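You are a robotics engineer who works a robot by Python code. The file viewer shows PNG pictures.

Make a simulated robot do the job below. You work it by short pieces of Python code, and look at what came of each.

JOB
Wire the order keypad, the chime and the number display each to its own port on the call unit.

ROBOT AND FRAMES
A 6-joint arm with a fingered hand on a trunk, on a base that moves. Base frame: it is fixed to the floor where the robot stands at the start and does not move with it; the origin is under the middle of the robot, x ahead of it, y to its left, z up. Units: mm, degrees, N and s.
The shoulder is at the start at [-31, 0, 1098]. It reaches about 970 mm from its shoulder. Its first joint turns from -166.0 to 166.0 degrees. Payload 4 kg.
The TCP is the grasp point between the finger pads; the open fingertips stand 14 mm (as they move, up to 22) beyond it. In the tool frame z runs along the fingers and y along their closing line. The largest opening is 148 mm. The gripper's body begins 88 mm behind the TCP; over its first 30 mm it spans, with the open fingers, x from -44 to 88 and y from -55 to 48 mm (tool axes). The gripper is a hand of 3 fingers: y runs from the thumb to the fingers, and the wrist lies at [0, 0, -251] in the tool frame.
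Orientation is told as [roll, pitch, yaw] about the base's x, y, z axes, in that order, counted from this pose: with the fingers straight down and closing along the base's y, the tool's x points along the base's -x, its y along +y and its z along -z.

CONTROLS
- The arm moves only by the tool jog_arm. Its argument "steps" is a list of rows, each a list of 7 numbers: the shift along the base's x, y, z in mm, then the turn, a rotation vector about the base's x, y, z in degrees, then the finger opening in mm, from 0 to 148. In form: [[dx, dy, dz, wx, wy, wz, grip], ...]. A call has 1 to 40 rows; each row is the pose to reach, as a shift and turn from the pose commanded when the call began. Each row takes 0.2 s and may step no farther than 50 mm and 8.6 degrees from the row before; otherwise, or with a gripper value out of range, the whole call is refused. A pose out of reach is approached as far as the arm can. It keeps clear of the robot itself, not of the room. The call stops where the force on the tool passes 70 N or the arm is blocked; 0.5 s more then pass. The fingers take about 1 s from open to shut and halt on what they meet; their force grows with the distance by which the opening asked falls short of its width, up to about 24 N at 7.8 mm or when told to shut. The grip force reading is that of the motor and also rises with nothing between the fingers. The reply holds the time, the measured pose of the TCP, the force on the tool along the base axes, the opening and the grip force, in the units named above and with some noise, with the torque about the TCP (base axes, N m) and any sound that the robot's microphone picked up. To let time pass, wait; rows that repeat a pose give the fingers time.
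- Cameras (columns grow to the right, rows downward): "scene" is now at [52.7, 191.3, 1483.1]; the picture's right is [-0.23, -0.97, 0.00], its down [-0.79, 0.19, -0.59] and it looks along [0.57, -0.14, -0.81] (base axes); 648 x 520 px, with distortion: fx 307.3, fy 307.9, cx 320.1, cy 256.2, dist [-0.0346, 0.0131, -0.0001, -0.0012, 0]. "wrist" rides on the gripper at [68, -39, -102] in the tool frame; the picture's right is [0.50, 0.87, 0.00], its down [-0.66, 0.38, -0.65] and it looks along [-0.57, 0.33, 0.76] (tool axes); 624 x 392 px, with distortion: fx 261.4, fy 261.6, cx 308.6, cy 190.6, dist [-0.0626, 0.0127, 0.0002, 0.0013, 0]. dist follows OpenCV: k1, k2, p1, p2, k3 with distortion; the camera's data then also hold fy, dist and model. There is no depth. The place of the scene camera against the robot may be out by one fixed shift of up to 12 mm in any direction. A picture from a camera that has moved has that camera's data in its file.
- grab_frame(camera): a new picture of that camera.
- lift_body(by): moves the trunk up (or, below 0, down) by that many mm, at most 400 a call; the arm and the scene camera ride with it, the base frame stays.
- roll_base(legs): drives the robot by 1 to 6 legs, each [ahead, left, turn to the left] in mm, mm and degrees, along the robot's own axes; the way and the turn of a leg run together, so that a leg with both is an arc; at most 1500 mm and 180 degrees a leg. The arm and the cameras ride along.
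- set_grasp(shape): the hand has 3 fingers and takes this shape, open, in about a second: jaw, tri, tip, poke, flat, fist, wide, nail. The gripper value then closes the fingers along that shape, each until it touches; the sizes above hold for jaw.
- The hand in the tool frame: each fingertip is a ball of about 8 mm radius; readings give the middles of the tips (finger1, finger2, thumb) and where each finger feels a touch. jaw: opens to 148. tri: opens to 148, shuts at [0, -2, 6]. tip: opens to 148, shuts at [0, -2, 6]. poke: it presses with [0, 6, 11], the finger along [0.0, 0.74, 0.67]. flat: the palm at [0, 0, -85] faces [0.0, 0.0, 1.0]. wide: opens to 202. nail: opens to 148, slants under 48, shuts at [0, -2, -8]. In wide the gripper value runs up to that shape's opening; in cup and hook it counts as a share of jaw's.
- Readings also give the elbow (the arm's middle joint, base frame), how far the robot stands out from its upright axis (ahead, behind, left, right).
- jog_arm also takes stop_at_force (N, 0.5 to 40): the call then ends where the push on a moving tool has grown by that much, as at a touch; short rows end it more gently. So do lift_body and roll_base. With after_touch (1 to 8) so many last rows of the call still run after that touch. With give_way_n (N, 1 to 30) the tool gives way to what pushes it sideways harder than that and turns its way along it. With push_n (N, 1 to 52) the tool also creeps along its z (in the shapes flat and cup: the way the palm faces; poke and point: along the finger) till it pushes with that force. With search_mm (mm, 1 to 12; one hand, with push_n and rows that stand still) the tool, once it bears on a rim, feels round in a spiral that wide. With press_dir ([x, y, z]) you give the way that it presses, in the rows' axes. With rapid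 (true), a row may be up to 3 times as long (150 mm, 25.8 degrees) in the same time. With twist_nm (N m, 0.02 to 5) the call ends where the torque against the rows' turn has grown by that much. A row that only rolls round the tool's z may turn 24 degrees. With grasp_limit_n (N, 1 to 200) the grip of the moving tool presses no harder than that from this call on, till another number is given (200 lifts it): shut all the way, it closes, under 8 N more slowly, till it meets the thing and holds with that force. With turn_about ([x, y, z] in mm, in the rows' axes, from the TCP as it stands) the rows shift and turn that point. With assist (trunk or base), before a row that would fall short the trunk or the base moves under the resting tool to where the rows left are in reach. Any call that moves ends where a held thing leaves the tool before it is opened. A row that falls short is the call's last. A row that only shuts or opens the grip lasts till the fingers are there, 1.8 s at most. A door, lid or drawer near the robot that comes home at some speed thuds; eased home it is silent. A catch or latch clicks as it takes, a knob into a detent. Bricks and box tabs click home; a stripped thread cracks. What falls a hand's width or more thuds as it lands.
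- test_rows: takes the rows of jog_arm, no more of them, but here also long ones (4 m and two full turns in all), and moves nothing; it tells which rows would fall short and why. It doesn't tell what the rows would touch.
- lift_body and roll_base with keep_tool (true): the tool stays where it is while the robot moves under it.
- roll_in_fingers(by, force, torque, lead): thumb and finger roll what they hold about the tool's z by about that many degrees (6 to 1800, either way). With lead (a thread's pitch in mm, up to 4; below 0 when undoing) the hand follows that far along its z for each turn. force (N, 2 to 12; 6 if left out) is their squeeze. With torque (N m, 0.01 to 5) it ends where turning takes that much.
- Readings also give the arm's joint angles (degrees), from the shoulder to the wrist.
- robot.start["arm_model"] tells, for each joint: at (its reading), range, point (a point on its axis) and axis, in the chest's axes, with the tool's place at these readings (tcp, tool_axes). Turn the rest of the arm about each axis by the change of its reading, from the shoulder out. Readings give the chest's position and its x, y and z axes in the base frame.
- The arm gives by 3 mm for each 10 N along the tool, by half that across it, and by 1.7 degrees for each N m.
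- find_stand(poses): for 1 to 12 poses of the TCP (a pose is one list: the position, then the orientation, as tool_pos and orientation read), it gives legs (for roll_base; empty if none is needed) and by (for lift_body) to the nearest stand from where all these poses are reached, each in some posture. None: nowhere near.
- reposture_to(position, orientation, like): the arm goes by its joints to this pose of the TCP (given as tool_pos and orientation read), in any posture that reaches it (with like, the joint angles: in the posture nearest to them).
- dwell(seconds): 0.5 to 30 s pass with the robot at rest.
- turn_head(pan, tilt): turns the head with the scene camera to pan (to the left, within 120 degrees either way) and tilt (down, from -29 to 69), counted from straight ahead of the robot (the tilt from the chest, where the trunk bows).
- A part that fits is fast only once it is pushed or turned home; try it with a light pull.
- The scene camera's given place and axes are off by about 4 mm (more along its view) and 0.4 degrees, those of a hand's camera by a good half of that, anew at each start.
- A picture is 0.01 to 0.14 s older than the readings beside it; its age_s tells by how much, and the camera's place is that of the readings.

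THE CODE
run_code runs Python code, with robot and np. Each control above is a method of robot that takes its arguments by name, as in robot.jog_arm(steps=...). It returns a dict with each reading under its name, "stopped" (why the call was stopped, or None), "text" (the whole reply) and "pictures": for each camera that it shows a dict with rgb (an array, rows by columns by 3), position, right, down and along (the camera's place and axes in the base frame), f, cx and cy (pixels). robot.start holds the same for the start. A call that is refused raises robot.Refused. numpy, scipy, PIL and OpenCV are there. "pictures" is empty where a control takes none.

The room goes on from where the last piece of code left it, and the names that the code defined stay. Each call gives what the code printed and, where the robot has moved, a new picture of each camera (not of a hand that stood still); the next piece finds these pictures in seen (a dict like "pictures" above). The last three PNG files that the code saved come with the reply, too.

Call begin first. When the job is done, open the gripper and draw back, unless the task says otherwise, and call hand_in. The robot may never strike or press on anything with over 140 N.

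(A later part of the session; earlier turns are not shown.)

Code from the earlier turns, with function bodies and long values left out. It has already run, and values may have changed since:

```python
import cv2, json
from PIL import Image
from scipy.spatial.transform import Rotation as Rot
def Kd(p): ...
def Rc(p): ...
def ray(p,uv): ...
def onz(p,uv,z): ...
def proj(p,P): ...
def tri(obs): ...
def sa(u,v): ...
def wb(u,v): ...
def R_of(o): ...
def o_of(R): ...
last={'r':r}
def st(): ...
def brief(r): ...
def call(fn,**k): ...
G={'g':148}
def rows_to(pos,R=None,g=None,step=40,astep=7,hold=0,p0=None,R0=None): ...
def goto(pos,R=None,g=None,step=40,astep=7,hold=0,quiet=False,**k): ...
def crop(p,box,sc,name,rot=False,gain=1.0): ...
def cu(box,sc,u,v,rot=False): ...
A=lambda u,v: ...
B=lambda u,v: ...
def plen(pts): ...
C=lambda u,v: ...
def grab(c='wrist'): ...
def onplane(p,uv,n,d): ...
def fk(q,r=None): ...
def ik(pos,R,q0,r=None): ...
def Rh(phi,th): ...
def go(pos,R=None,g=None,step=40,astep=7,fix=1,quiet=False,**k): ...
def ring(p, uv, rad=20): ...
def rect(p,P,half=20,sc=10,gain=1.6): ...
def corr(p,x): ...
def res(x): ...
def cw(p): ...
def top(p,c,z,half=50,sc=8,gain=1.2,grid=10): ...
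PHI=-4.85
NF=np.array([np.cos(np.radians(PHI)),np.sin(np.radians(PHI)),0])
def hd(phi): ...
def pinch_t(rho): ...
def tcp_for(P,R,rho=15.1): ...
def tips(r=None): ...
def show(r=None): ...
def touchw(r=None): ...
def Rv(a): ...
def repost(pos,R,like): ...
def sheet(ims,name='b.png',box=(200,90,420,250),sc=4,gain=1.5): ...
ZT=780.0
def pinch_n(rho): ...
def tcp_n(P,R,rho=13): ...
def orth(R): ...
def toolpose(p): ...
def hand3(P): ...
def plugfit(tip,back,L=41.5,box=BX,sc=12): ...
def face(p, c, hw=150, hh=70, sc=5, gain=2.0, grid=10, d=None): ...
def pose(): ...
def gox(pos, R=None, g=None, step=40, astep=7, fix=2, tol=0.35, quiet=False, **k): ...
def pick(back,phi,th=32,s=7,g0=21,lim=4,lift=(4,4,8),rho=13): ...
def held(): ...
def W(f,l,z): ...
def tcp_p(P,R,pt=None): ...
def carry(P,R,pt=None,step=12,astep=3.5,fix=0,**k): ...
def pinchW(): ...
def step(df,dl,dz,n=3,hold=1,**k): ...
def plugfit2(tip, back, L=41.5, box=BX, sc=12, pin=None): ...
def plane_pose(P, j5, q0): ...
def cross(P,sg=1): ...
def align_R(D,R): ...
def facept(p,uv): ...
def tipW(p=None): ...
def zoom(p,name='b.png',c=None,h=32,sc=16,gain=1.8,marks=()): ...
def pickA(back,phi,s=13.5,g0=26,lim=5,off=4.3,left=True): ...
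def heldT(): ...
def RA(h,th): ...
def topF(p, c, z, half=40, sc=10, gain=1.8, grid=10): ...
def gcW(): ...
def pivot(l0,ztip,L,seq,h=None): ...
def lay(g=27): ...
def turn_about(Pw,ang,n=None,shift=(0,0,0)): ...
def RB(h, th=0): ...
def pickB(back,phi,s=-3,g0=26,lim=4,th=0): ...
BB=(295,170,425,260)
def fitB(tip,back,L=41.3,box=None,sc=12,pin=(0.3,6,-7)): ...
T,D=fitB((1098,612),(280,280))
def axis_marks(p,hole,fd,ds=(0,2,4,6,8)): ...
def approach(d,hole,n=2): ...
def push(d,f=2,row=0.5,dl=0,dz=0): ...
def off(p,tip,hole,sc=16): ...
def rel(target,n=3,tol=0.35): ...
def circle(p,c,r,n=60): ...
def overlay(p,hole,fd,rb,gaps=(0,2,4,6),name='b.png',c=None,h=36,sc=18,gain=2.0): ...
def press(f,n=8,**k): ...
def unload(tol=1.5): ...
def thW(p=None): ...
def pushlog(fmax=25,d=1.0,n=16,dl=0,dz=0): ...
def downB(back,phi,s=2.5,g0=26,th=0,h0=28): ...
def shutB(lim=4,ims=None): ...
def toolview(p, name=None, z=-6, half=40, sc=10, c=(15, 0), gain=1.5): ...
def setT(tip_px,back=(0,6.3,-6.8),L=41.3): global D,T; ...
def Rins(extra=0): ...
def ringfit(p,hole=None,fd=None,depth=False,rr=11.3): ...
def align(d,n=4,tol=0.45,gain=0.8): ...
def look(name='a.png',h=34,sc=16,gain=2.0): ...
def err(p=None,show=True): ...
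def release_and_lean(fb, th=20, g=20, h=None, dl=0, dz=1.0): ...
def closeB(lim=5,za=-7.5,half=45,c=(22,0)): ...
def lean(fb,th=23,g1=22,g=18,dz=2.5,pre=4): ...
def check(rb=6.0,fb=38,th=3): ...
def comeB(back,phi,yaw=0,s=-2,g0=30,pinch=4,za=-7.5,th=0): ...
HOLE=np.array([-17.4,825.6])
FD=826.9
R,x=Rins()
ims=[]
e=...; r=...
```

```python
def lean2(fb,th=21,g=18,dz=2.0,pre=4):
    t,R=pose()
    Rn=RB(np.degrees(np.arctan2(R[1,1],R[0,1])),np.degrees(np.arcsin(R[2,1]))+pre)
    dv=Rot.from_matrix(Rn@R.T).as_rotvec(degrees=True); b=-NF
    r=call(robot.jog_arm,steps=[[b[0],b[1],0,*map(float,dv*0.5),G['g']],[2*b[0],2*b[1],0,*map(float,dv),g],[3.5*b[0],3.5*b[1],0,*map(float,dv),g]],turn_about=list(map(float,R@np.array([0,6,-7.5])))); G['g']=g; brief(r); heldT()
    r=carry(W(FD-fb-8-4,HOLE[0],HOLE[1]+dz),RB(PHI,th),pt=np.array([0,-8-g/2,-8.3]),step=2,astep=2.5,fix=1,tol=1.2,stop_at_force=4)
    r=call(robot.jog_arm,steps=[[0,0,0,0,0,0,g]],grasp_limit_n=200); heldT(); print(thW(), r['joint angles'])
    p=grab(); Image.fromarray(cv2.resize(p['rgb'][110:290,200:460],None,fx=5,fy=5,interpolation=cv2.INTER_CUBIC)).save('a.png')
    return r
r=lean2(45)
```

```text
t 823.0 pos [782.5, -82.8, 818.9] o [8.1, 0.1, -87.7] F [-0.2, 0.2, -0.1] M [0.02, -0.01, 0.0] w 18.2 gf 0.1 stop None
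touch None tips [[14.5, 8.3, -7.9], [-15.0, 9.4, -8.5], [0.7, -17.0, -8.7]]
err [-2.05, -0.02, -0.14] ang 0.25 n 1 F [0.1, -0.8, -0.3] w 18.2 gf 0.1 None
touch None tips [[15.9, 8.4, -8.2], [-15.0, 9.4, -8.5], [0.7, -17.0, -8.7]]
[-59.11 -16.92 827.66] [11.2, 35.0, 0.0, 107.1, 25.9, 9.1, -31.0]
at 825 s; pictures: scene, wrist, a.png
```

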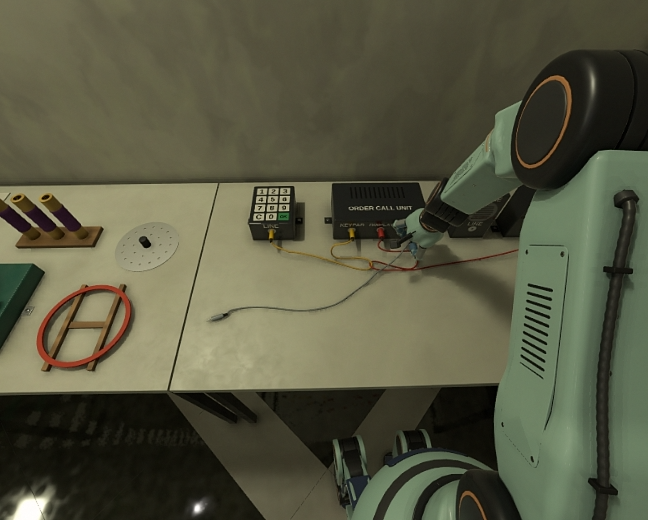

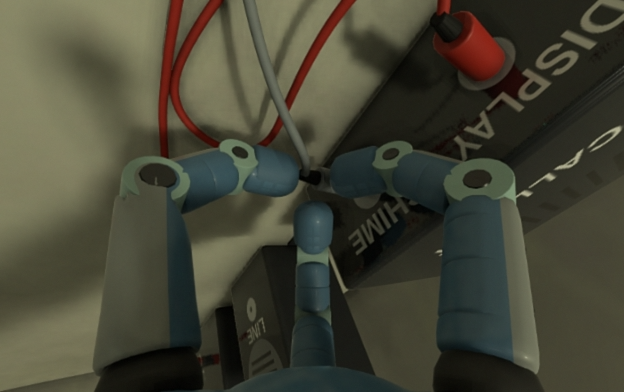

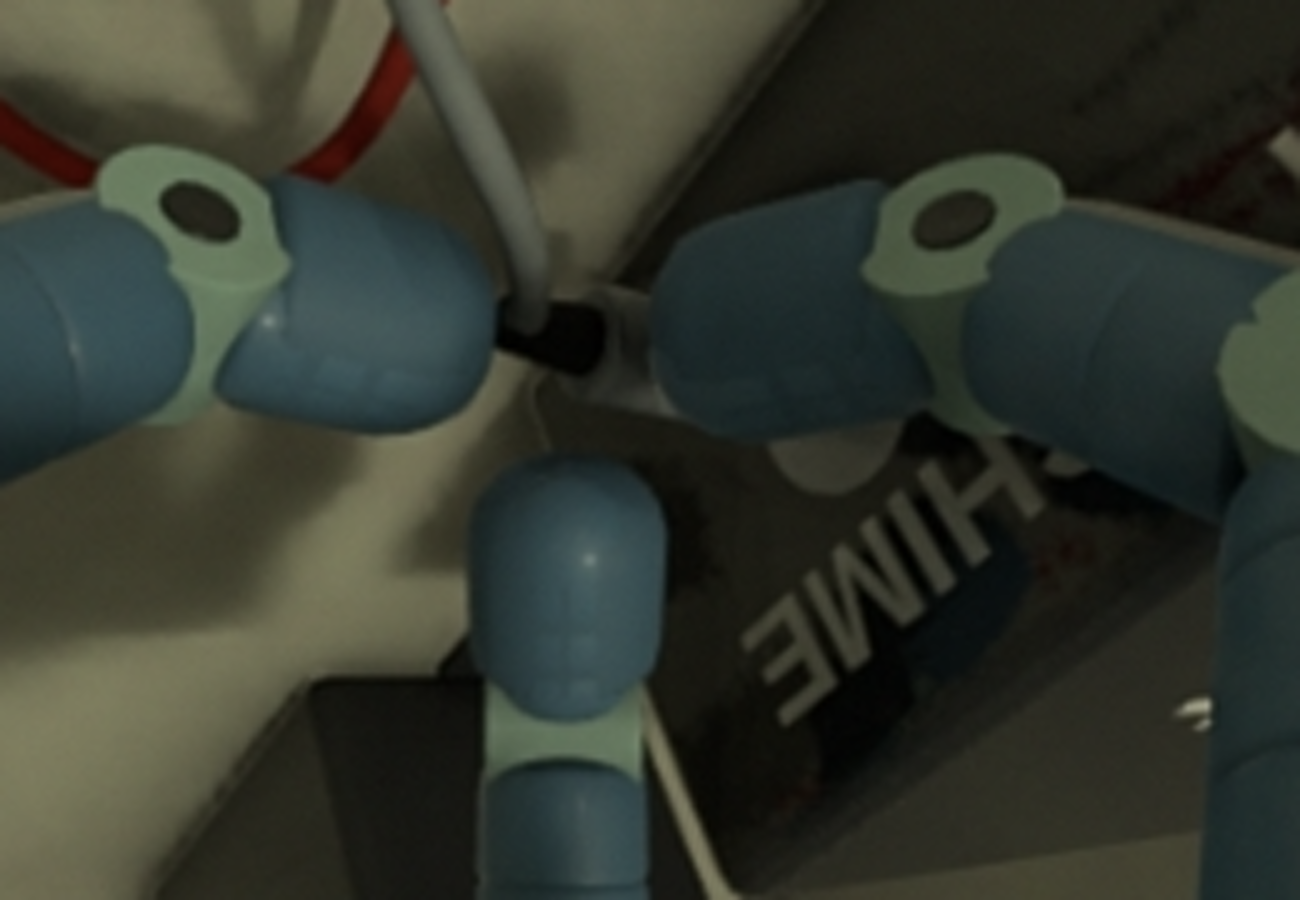

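```python
r=step(2,0,-1.5,n=2)
r=pushlog(23,1.3,26)
p=grab(); Image.fromarray(cv2.resize(p['rgb'][110:290,200:460],None,fx=5,fy=5,interpolation=cv2.INTER_CUBIC)).save('a.png')
```

```text
0 thumb [-54.3 -16.  825.1] F -0.4 0.2 -0.2 M [0.01, 0.0, 0.01] w 18.2 gf 0.1 None None None
1 thumb [-53.6 -15.6 826.9] F -1.0 -0.2 -0.6 M [0.02, 0.0, 0.0] w 18.3 gf 0.1 None None None
2 thumb [-52.7 -16.2 825.6] F -2.6 0.4 -0.1 M [0.04, 0.01, 0.01] w 19.3 gf 0.0 [None, None, [-0.7, -12.1, -2.3]] None None
3 thumb [-52.6 -16.  825.3] F -5.5 0.3 0.4 M [0.03, 0.02, -0.01] w 19.2 gf 0.1 [None, None, [0.9, -13.2, -0.8]] None None
4 thumb [-54.  -17.  826.2] F -8.1 0.4 -0.1 M [-0.03, 0.02, -0.03] w 18.9 gf 0.0 [None, None, [-0.8, -12.7, -1.3]] None None
5 thumb [-54.1 -16.2 826. ] F -10.2 -0.2 0.4 M [0.01, 0.08, -0.03] w 19.0 gf 0.1 [None, None, [-1.4, -13.2, 0.1]] None None
6 thumb [-52.1 -15.8 825. ] F -12.4 0.4 -0.1 M [0.02, 0.05, 0.0] w 19.0 gf 0.1 [None, None, [0.1, -12.7, 0.1]] None None
7 thumb [-52.1 -15.5 826.1] F -15.3 -0.2 0.0 M [-0.02, 0.05, -0.02] w 19.0 gf 0.0 [None, None, [-1.1, -12.9, 0.0]] None None
8 thumb [-45.7 -16.5 829.7] F -15.5 0.3 0.1 M [0.06, 0.01, 0.04] w 18.2 gf 0.1 [None, None, [0.1, -9.6, -1.7]] None None
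9 thumb [-45.1 -16.3 828. ] F -12.9 0.1 0.5 M [-0.02, 0.05, 0.03] w 18.3 gf 0.0 [None, None, [0.2, -9.6, -2.5]] None None
10 thumb [-45.8 -14.9 826.8] F -12.2 -0.6 2.3 M [0.03, 0.07, -0.01] w 18.9 gf 0.0 [None, None, [0.1, -12.7, -0.7]] None None
11 thumb [-45.4 -14.9 826.8] F -14.2 -0.1 2.7 M [0.01, 0.1, -0.03] w 18.9 gf 0.0 [None, None, [-0.3, -12.7, -0.1]] None None
12 thumb [-44.2 -17.3 825. ] F -16.9 -0.5 3.2 M [0.02, 0.14, 0.02] w 18.9 gf 0.0 [None, None, [0.7, -13.0, -0.2]] None None
13 thumb [-43.9 -17.3 825. ] F -19.7 -0.7 2.7 M [-0.01, 0.11, 0.01] w 18.9 gf 0.1 [None, None, [-0.2, -13.8, 0.5]] None None
14 thumb [-46.6 -15.5 825.5] F -23.5 -1.4 2.5 M [-0.03, 0.09, -0.03] w 19.4 gf 0.0 [None, None, [-1.1, -12.9, -0.2]] None None
at 839 s; pictures: scene, wrist, a.png
```

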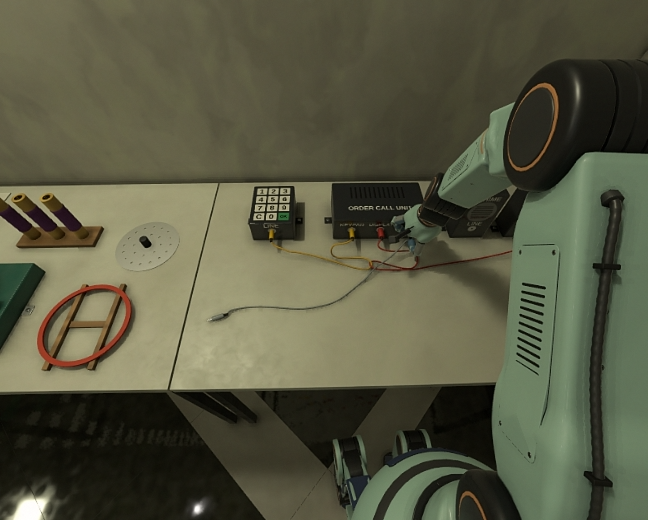

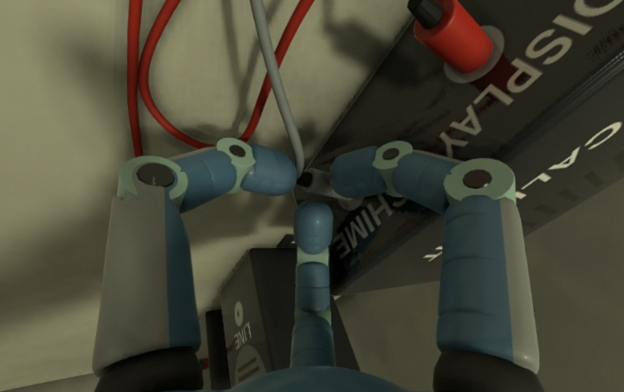

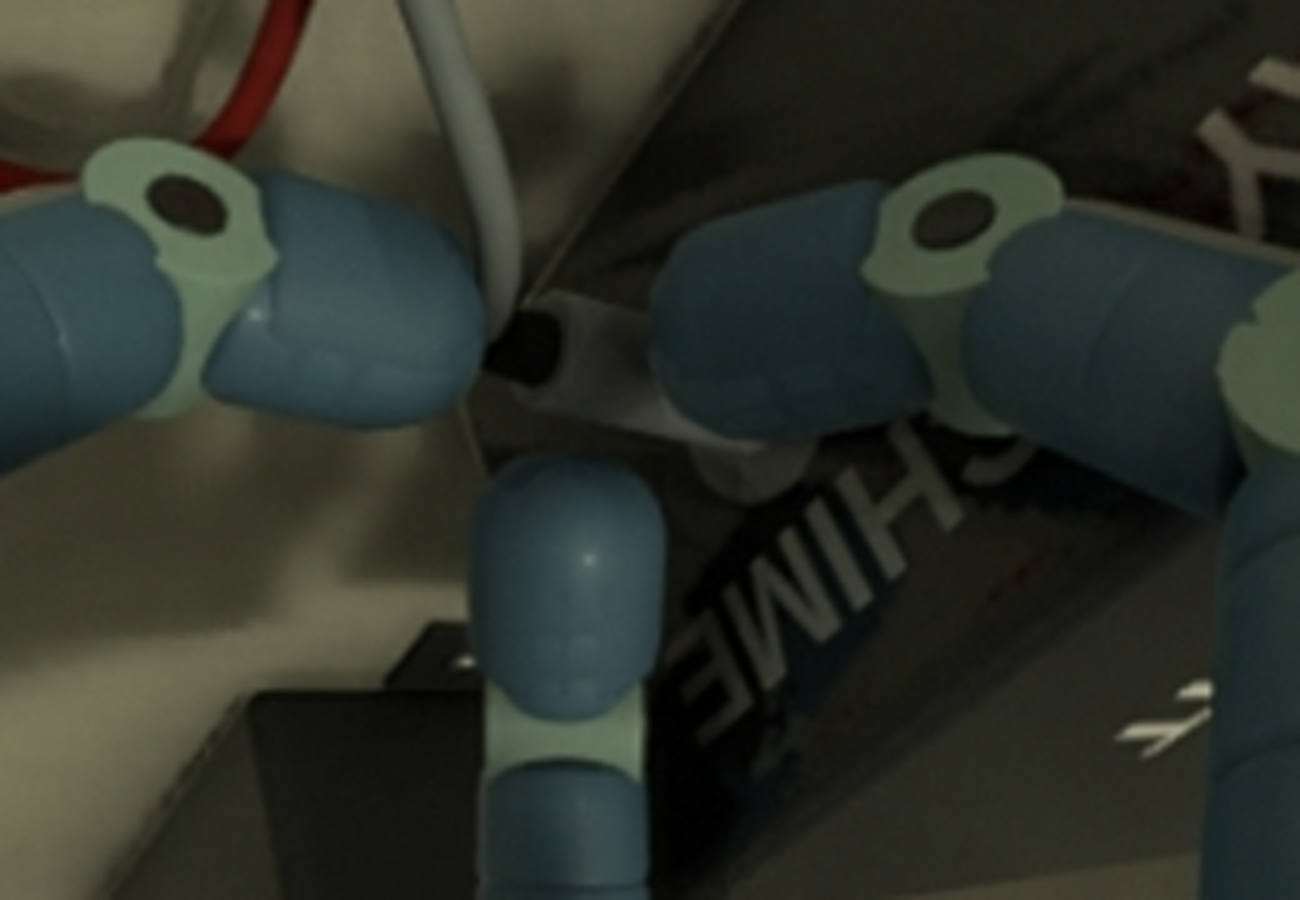

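```python
def check2(th=8,name='a.png'):
    r=step(-20,0,0,n=6)
    r=call(robot.jog_arm,steps=[[0,0,0,0,0,0,32]]*2); G['g']=32
    r=gox(W(FD-66,HOLE[0],HOLE[1]+28),RB(PHI,th),step=6,astep=4,fix=0,stop_at_force=4)
    r=gox(W(FD-66,HOLE[0]+34,HOLE[1]+28),RB(PHI,th),g=44,step=8,astep=4,fix=0,stop_at_force=4); heldT()
    p=grab(); Image.fromarray(face(cw(p),(HOLE[0],HOLE[1]),hw=25,hh=25,sc=20,gain=2.2,grid=5)).save(name); return p
p=check2()
```

```text
err [0.14, -1.31, 1.12] ang 0.29 n 0 F [-0.7, -0.8, -0.3] w 30.2 gf 0.1 None
err [-2.04, 0.23, 0.38] ang 0.21 n 0 F [0.8, -0.3, -0.3] w 42.4 gf 0.0 None
touch None tips [[26.2, 15.1, -8.0], [-26.1, 15.3, -8.5], [0.0, -29.8, -8.6]]
at 846 s; pictures: scene, wrist, a.png
```

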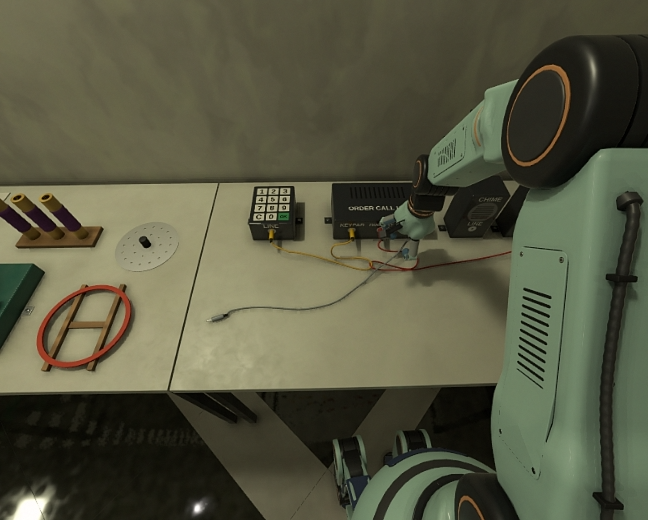

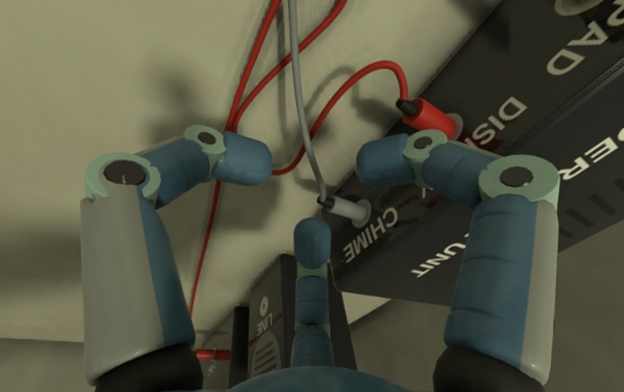

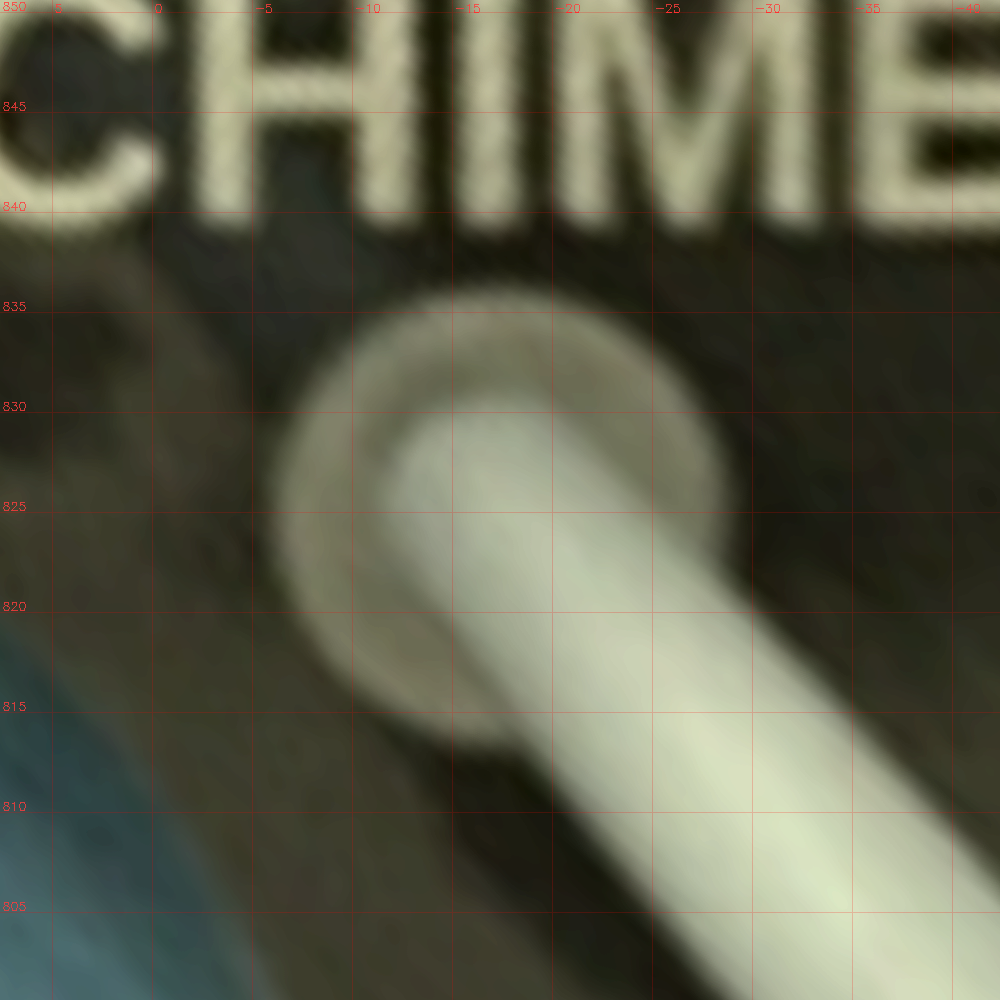

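```python
print(st())
```

```text
{'stopped': None, 'text': "time_s: 845.8\ntool_pos: [757.3, -47.3, 852.3]\norientation: [8.0, -0.2, -94.7]\nwrist_force: [0.8, -0.3, -0.3]\nmoment: [-0.04, -0.04, 0.0]\ngripper_width: 42.4\ngripper_force: 0.0\nshape: nail\nfingertips: [[26.2, 15.1, -8.0], [-26.1, 15.3, -8.5], [0.0, -29.8, -8.6]]\njoint angles: [7.1, 32.3, 0.0, 102.0, 2.7, 28.9, -5.0]\nelbow: [487.2, -8.7, 1356.3]\njoints allow a turn about the tool's z of: [180.0, -160.0]\ntrunk travel left (down, up): [-250.0, 67.0]\nrobot x, y, heading: [244.2, 21.8, -0.7]\nstands out: [559.0, 293.0, 341.0, 260.0]\nchest position: [185.3, 21.9, 1103.1]\nchest axes: [[0.988, -0.0072, -0.1542], [0.0073, 1.0, -0.0001], [0.1542, -0.0011, 0.988]]\nhead pan, tilt: [-5.1, 54.9]", 'time_s': 845.8, 'tool_pos': [757.3, -47.3, 852.3], 'orientation': [8.0, -0.2, -94.7], 'wrist_force': [0.8, -0.3, -0.3], 'moment': [-0.04, -0.04, 0.0], 'gripper_width': 42.4, 'gripper_force': 0.0, 'shape': 'nail', 'fingertips': [[26.2, 15.1, -8.0], [-26.1, 15.3, -8.5], [0.0, -29.8, -8.6]], 'joint angles': [7.1, 32.3, 0.0, 102.0, 2.7, 28.9, -5.0], 'elbow': [487.2, -8.7, 1356.3], "joints allow a turn about the tool's z of": [180.0, -160.0], 'trunk travel left (down, up)': [-250.0, 67.0], 'robot x, y, heading': [244.2, 21.8, -0.7], 'stands out': [559.0, 293.0, 341.0, 260.0], 'chest position': [185.3, 21.9, 1103.1], 'chest axes': [[0.988, -0.0072, -0.1542], [0.0073, 1.0, -0.0001], [0.1542, -0.0011, 0.988]], 'head pan, tilt': [-5.1, 54.9], 'pictures': {}}
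at 846 s; pictures: none, as the robot has not moved
```

```python
r=gox([680,-30,ZT+130],RB(PHI,4),g=60,step=20,fix=0)
r=gox([600,250,ZT+130],RB(80),g=70,fix=0)
r=gox([610,400,ZT+70],RB(112),g=80,fix=0)
p=grab(); Image.fromarray(top(cw(p),(615,405),ZT+6,half=70,sc=7)).save('a.png'); print(st()['joint angles'])
```

```text
err [2.59, -0.52, 1.73] ang 0.20 n 0 F [0.1, 0.6, -0.1] w 59.8 gf 0.1 None
err [0.35, -1.6, -3.06] ang 0.29 n 0 F [0.2, 0.9, 0.2] w 70.1 gf 0.1 None
err [-1.88, -1.01, 1.87] ang 0.25 n 0 F [-0.3, 0.2, 0.3] w 79.8 gf 0.1 None
[-44.7, 38.4, 0.0, 94.3, -9.2, 41.7, -61.0]
at 852 s; pictures: scene, wrist, a.png
```

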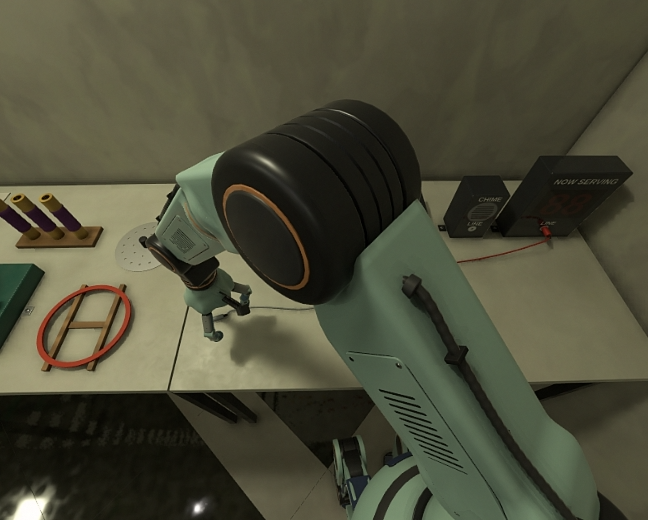

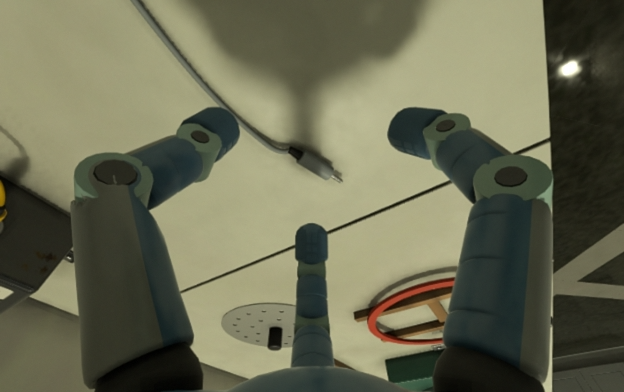

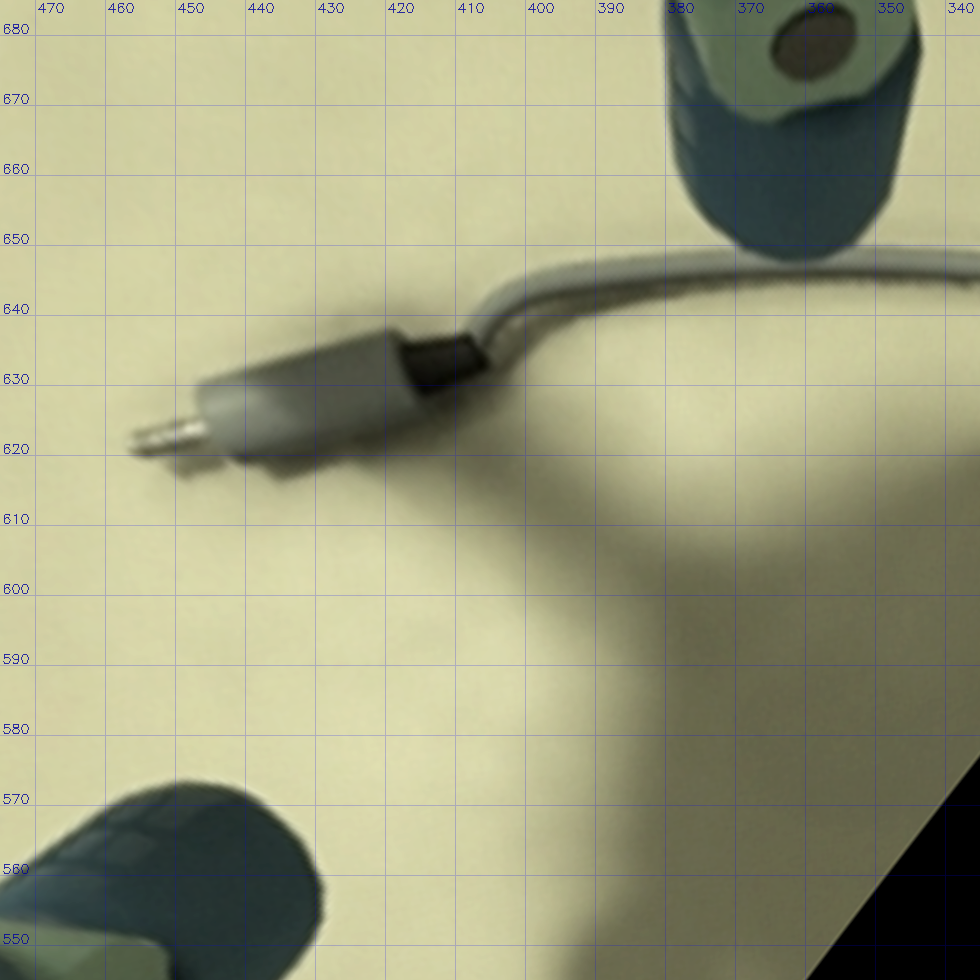

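```python
pA=p
print('prev T,D',T,D)
r=gox([655,425,ZT+70],RB(45),g=80,fix=0)
pB=grab(); print(cw(pA)['position'],cw(pB)['position'])
a=top(cw(pA),(635,410),ZT+6,half=50,sc=8); b=top(cw(pB),(635,410),ZT+6,half=50,sc=8)
Image.fromarray(np.hstack([a,b])).save('a.png')
```

```text
prev T,D [-5.25 45.59 -1.61] [-0.13  0.99  0.09]
err [-0.56, 1.79, -0.6] ang 0.20 n 0 F [-0.2, 0.4, 0.0] w 79.8 gf 0.1 None
[559.77 335.01 952.37] [576.53 445.93 949.87]
at 855 s; pictures: scene, wrist, a.png
```

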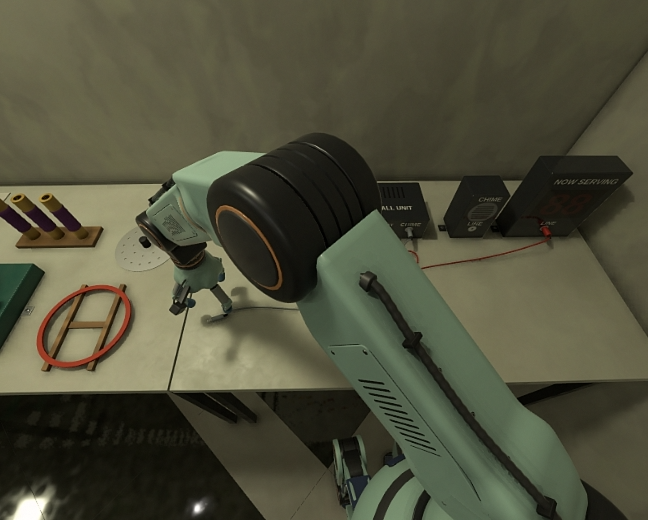

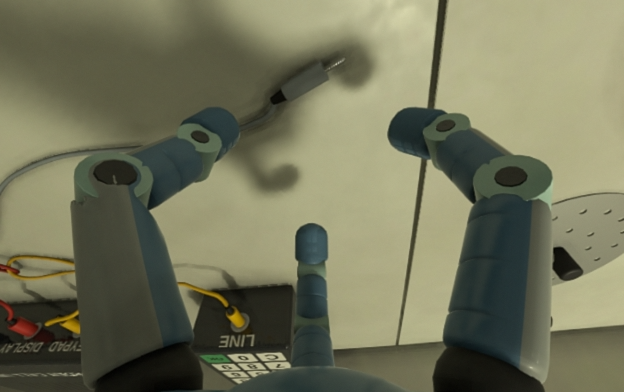

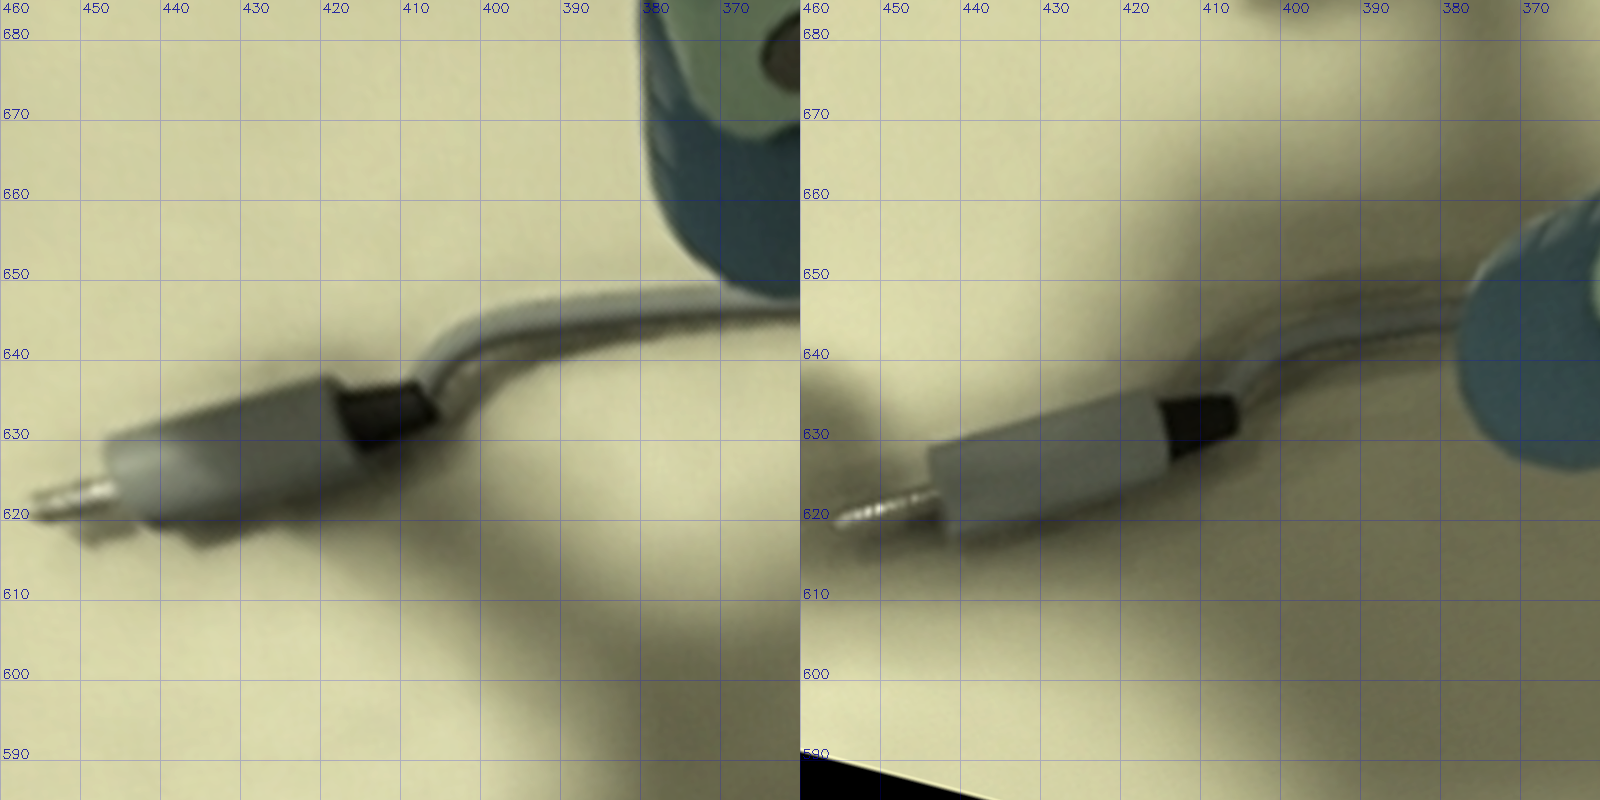

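```python
r=gox([628,412,ZT+70],RB(98,4),g=40,fix=0)
p=comeB((632.2,417.2),105.7,yaw=-8,s=-3.2,g0=25,th=4,za=-6)
```

```text
err [1.5, -0.06, 0.09] ang 0.42 n 0 F [-0.3, 0.7, 0.3] w 40.1 gf 0.0 None
err [0.56, -2.29, -1.18] ang 0.20 n 0 F [0.0, -0.3, -0.9] w 28.7 gf 9.8 None
err [-0.47, 0.2, 1.35] ang 0.29 n 1 F [0.5, 0.1, 0.1] w 24.0 gf 0.0 None
t 862.5 pos [630.7, 414.9, 780.9] o [4.2, -0.1, 7.6] F [-0.4, -0.3, 1.2] M [-0.01, 0.02, -0.02] w 24.6 gf 0.2 stop stopped in row 14: the force on the tool changed by as much as was asked; the commanded pose now lies on the row's line, as far along as the tool got
t 863.3 pos [630.4, 416.0, 780.9] o [4.2, -0.1, 7.7] F [0.2, -0.8, 3.0] M [-0.1, -0.02, 0.02] w 24.6 gf 0.1 stop None
[None, None, [633.4, 395.0, 0.1]]
at 863 s; pictures: scene, wrist, a.png
```

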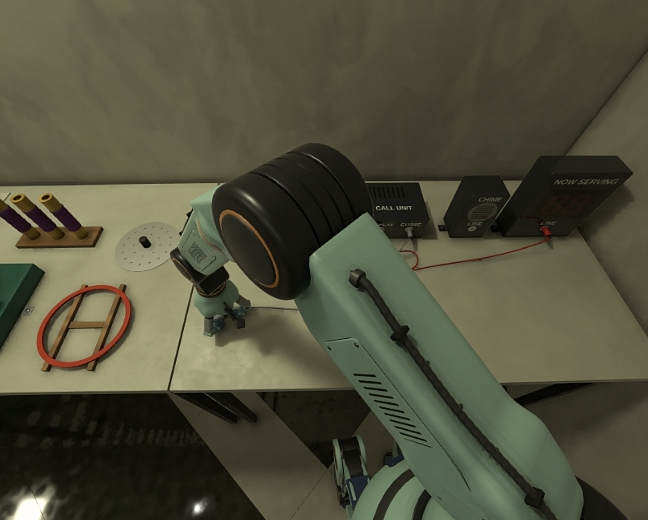

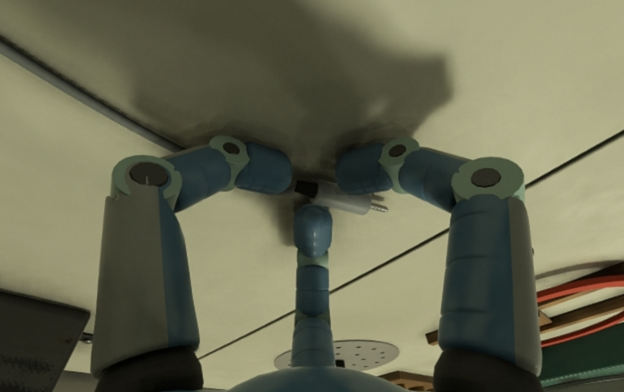

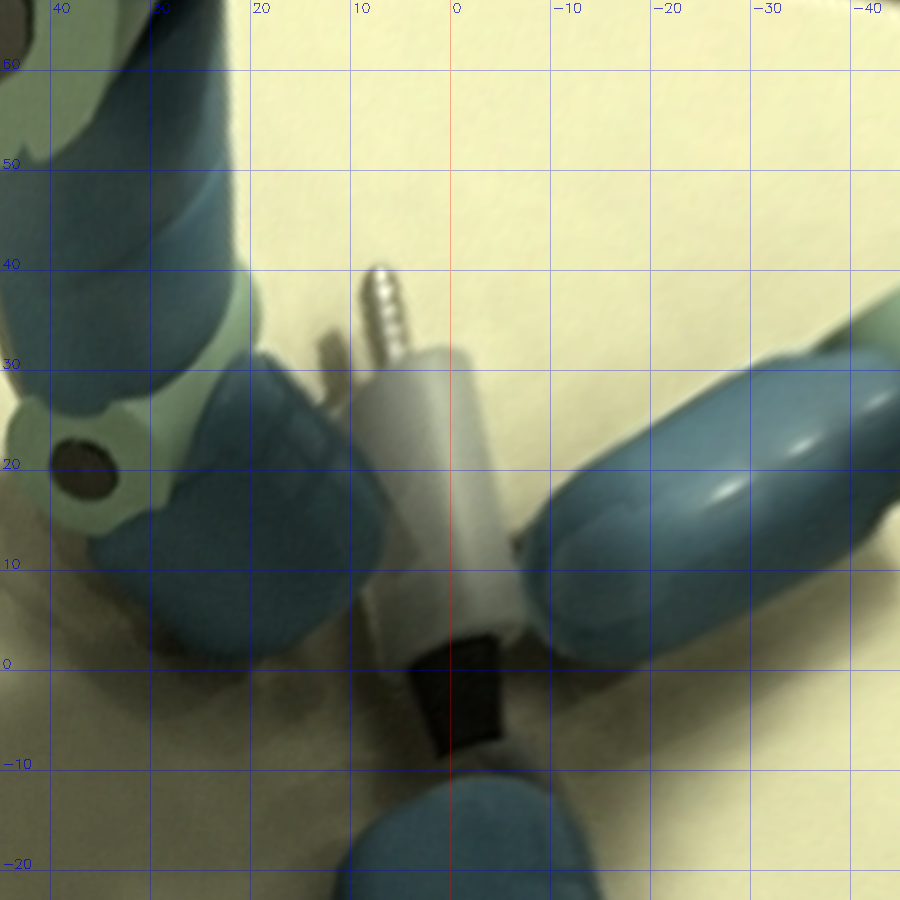

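```python
h=97.7; d=-1.6*hd(h)
r=call(robot.jog_arm,steps=[[0,0,1.5,0,0,0,25],[d[0],d[1],1.5,0,0,0,25],[d[0],d[1],1.5,0,0,0,25],[d[0],d[1],0.5,0,0,0,25]]); brief(r)
r=call(robot.jog_arm,steps=[[0,0,0,0,0,0,25]]*3,push_n=2.5,press_dir=[0,0,-1]); brief(r); print(touchw())
p=grab(); toolview(p,'a.png',z=-6,half=45,c=(22,0))
```

```text
t 864.3 pos [629.9, 413.7, 782.3] o [4.3, -0.1, 7.6] F [-0.3, -0.2, 1.8] M [-0.02, 0.0, -0.02] w 24.3 gf 0.0 stop None
t 865.1 pos [630.8, 414.2, 780.6] o [4.2, -0.1, 7.6] F [0.4, -0.2, 2.5] M [-0.08, -0.04, 0.01] w 25.0 gf 0.0 stop None
[None, None, [633.5, 393.2, -0.4]]
at 865 s; pictures: scene, wrist, a.png
```

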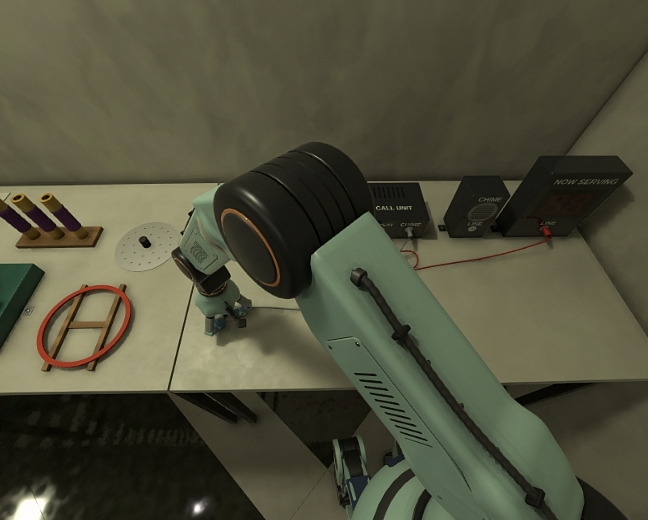

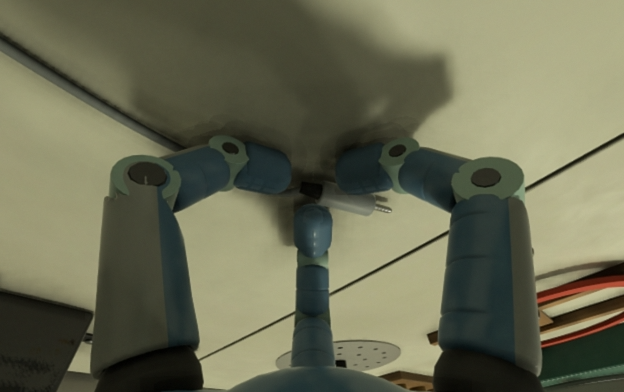

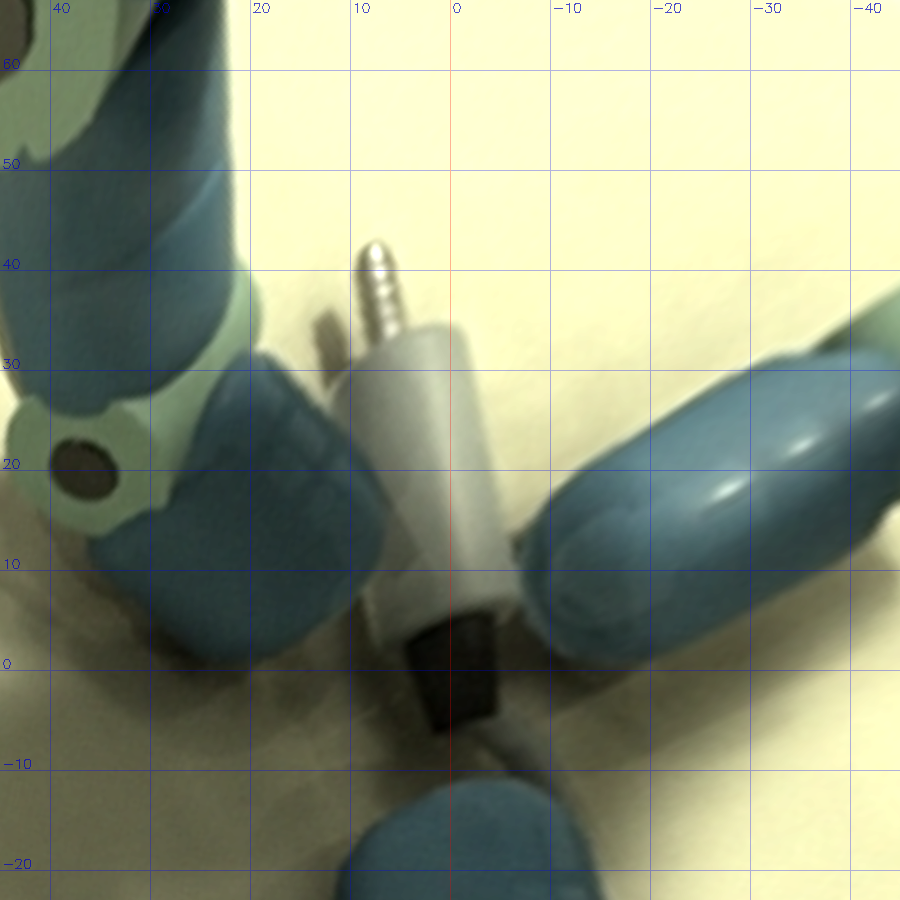

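```python
r=closeB(4.5,za=-6,half=40,c=(18,0))
```

```text
t 867.3 pos [631.3, 413.3, 780.6] o [4.3, -0.1, 7.6] F [-0.2, 0.6, 2.7] M [0.03, -0.02, 0.02] w 8.2 gf 4.4 stop None
touch [[6.0, 5.8, -5.8], [-5.3, 7.0, -7.1], [0.4, -3.8, -7.5]] tips [[11.7, 5.7, -7.2], [-10.2, 3.9, -8.2], [0.2, -11.3, -9.6]]
at 867 s; pictures: scene, wrist, a.png
```

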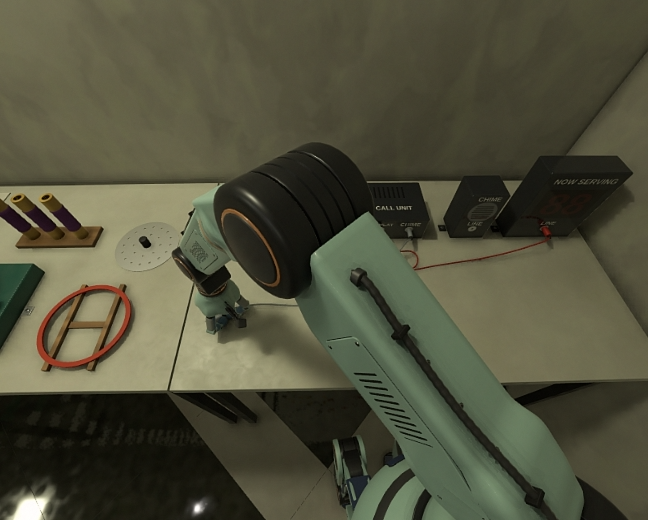

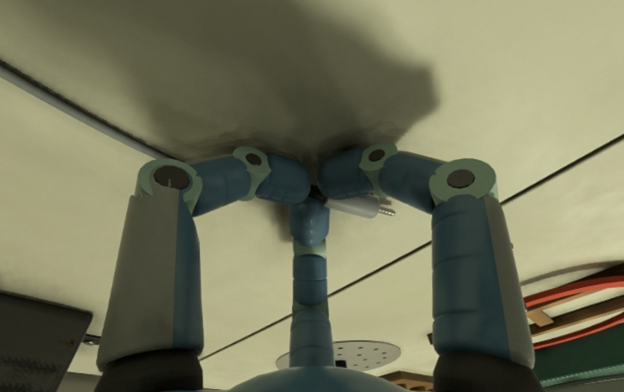

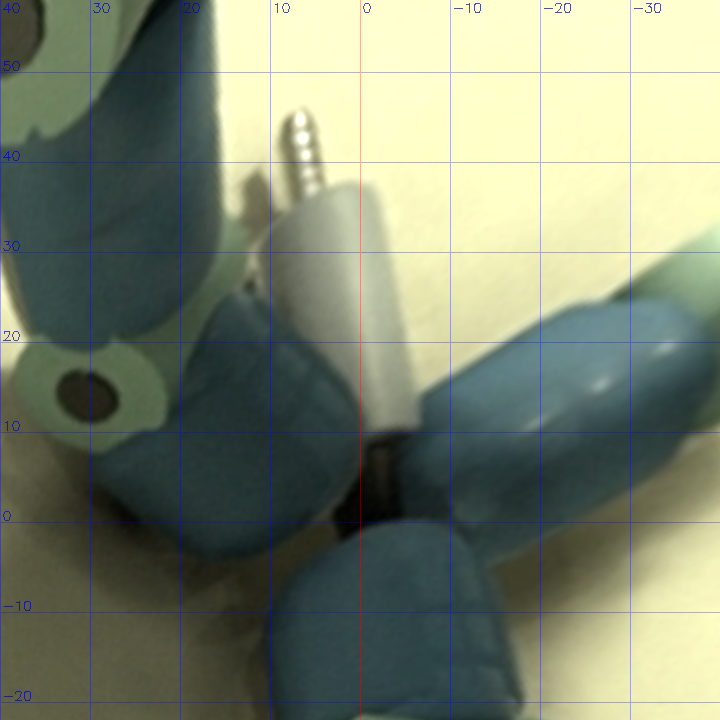

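```python
r=call(robot.jog_arm,steps=[[0,0,0,0,0,0,12],[0,0,0.5,0,0,0,18],[0,0,1,0,0,0,25],[0,0,1,0,0,0,25]]); G['g']=25; brief(r)
p=grab(); toolview(p,'a.png',z=-6,half=45,c=(12,0))
```

```text
t 869.4 pos [631.0, 414.0, 782.2] o [4.2, -0.1, 7.6] F [0.0, -0.8, 3.1] M [-0.06, 0.03, 0.01] w 26.5 gf 0.1 stop None
at 869 s; pictures: scene, wrist, a.png
```

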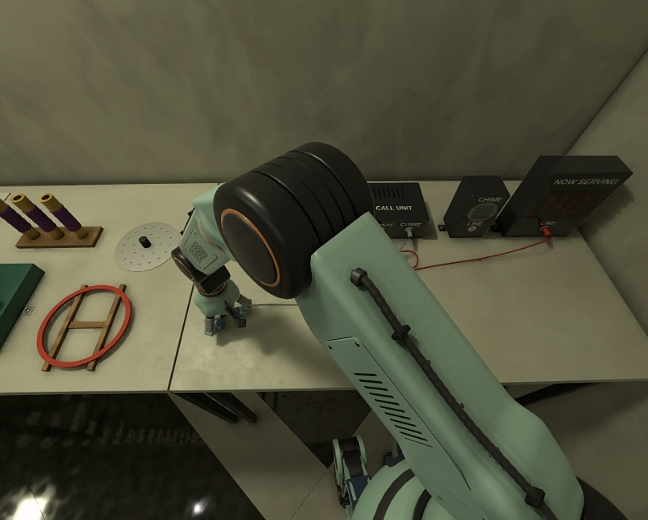

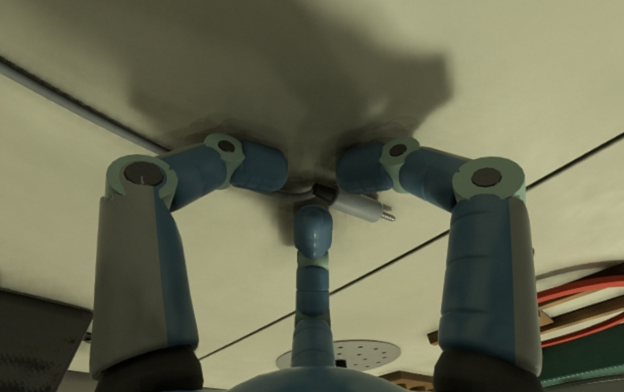

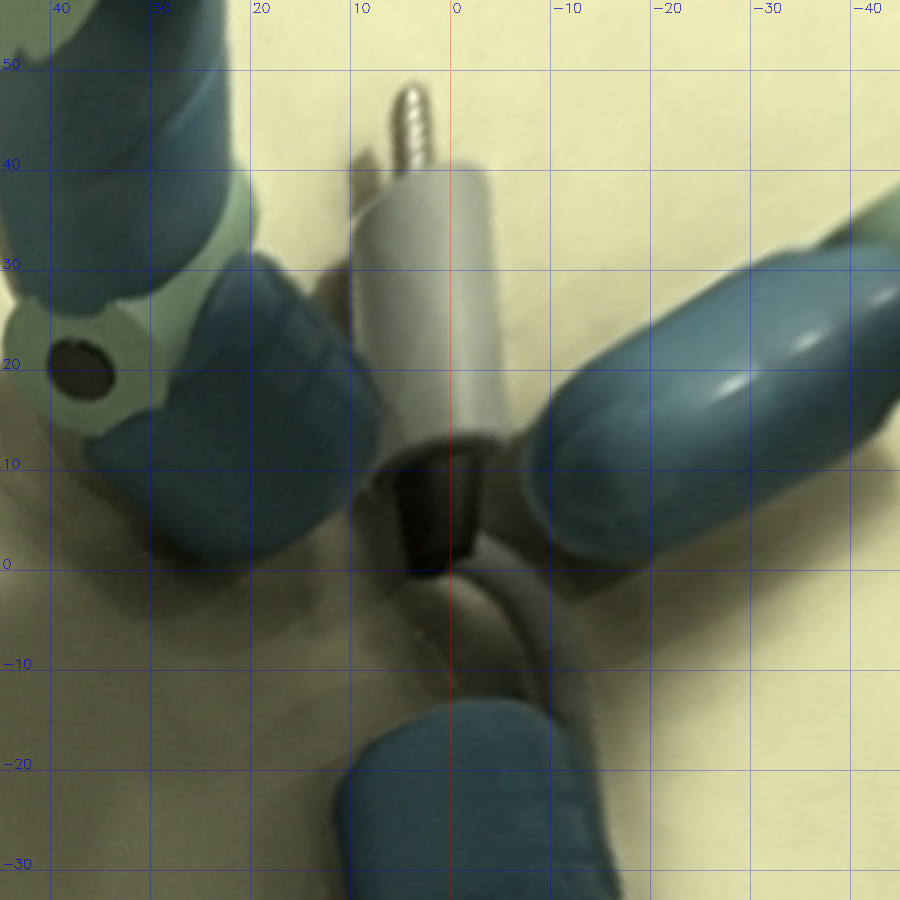

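```python
t,R=toolpose(p); bk=t+R@np.array([1.2,9.7,-5.7]); print(bk)
h=97.7-5; Rn=RB(h,4)
goal=bk-Rn@np.array([-0.5,3.2,-5.7]); goal[2]=t[2]
r=call(robot.jog_arm,steps=[[0,0,1.5,0,0,0,25],[0,0,3,0,0,0,25]]); 
r=gox(goal+[0,0,2.5],Rn,g=25,step=2,astep=2,fix=1,tol=.7)
r=call(robot.jog_arm,steps=[[0,0,-1.0*(i+1),0,0,0,25] for i in range(6)],stop_at_force=2.5); brief(r)
r=call(robot.jog_arm,steps=[[0,0,0,0,0,0,25]]*3,push_n=2.5,press_dir=[0,0,-1]); brief(r); print(touchw())
p=grab(); toolview(p,'a.png',z=-6,half=45,c=(12,0))
```

```text
[629.07 421.93 787.95]
err [-0.45, 0.45, 0.35] ang 0.25 n 1 F [0.3, 0.5, 0.4] w 24.7 gf 0.0 None
t 874.0 pos [626.5, 419.0, 780.9] o [3.7, -0.1, 2.6] F [0.0, 1.1, 0.2] M [0.02, 0.02, 0.03] w 24.8 gf 0.0 stop stopped in row 5: the force on the tool changed by as much as was asked; the commanded pose now lies on the row's line, as far along as the tool got
t 874.8 pos [626.6, 419.0, 780.8] o [3.7, -0.1, 2.6] F [-0.2, -0.1, 3.0] M [-0.04, -0.02, 0.05] w 25.4 gf 0.0 stop None
[None, None, [626.6, 398.4, 0.4]]
at 875 s; pictures: scene, wrist, a.png
```

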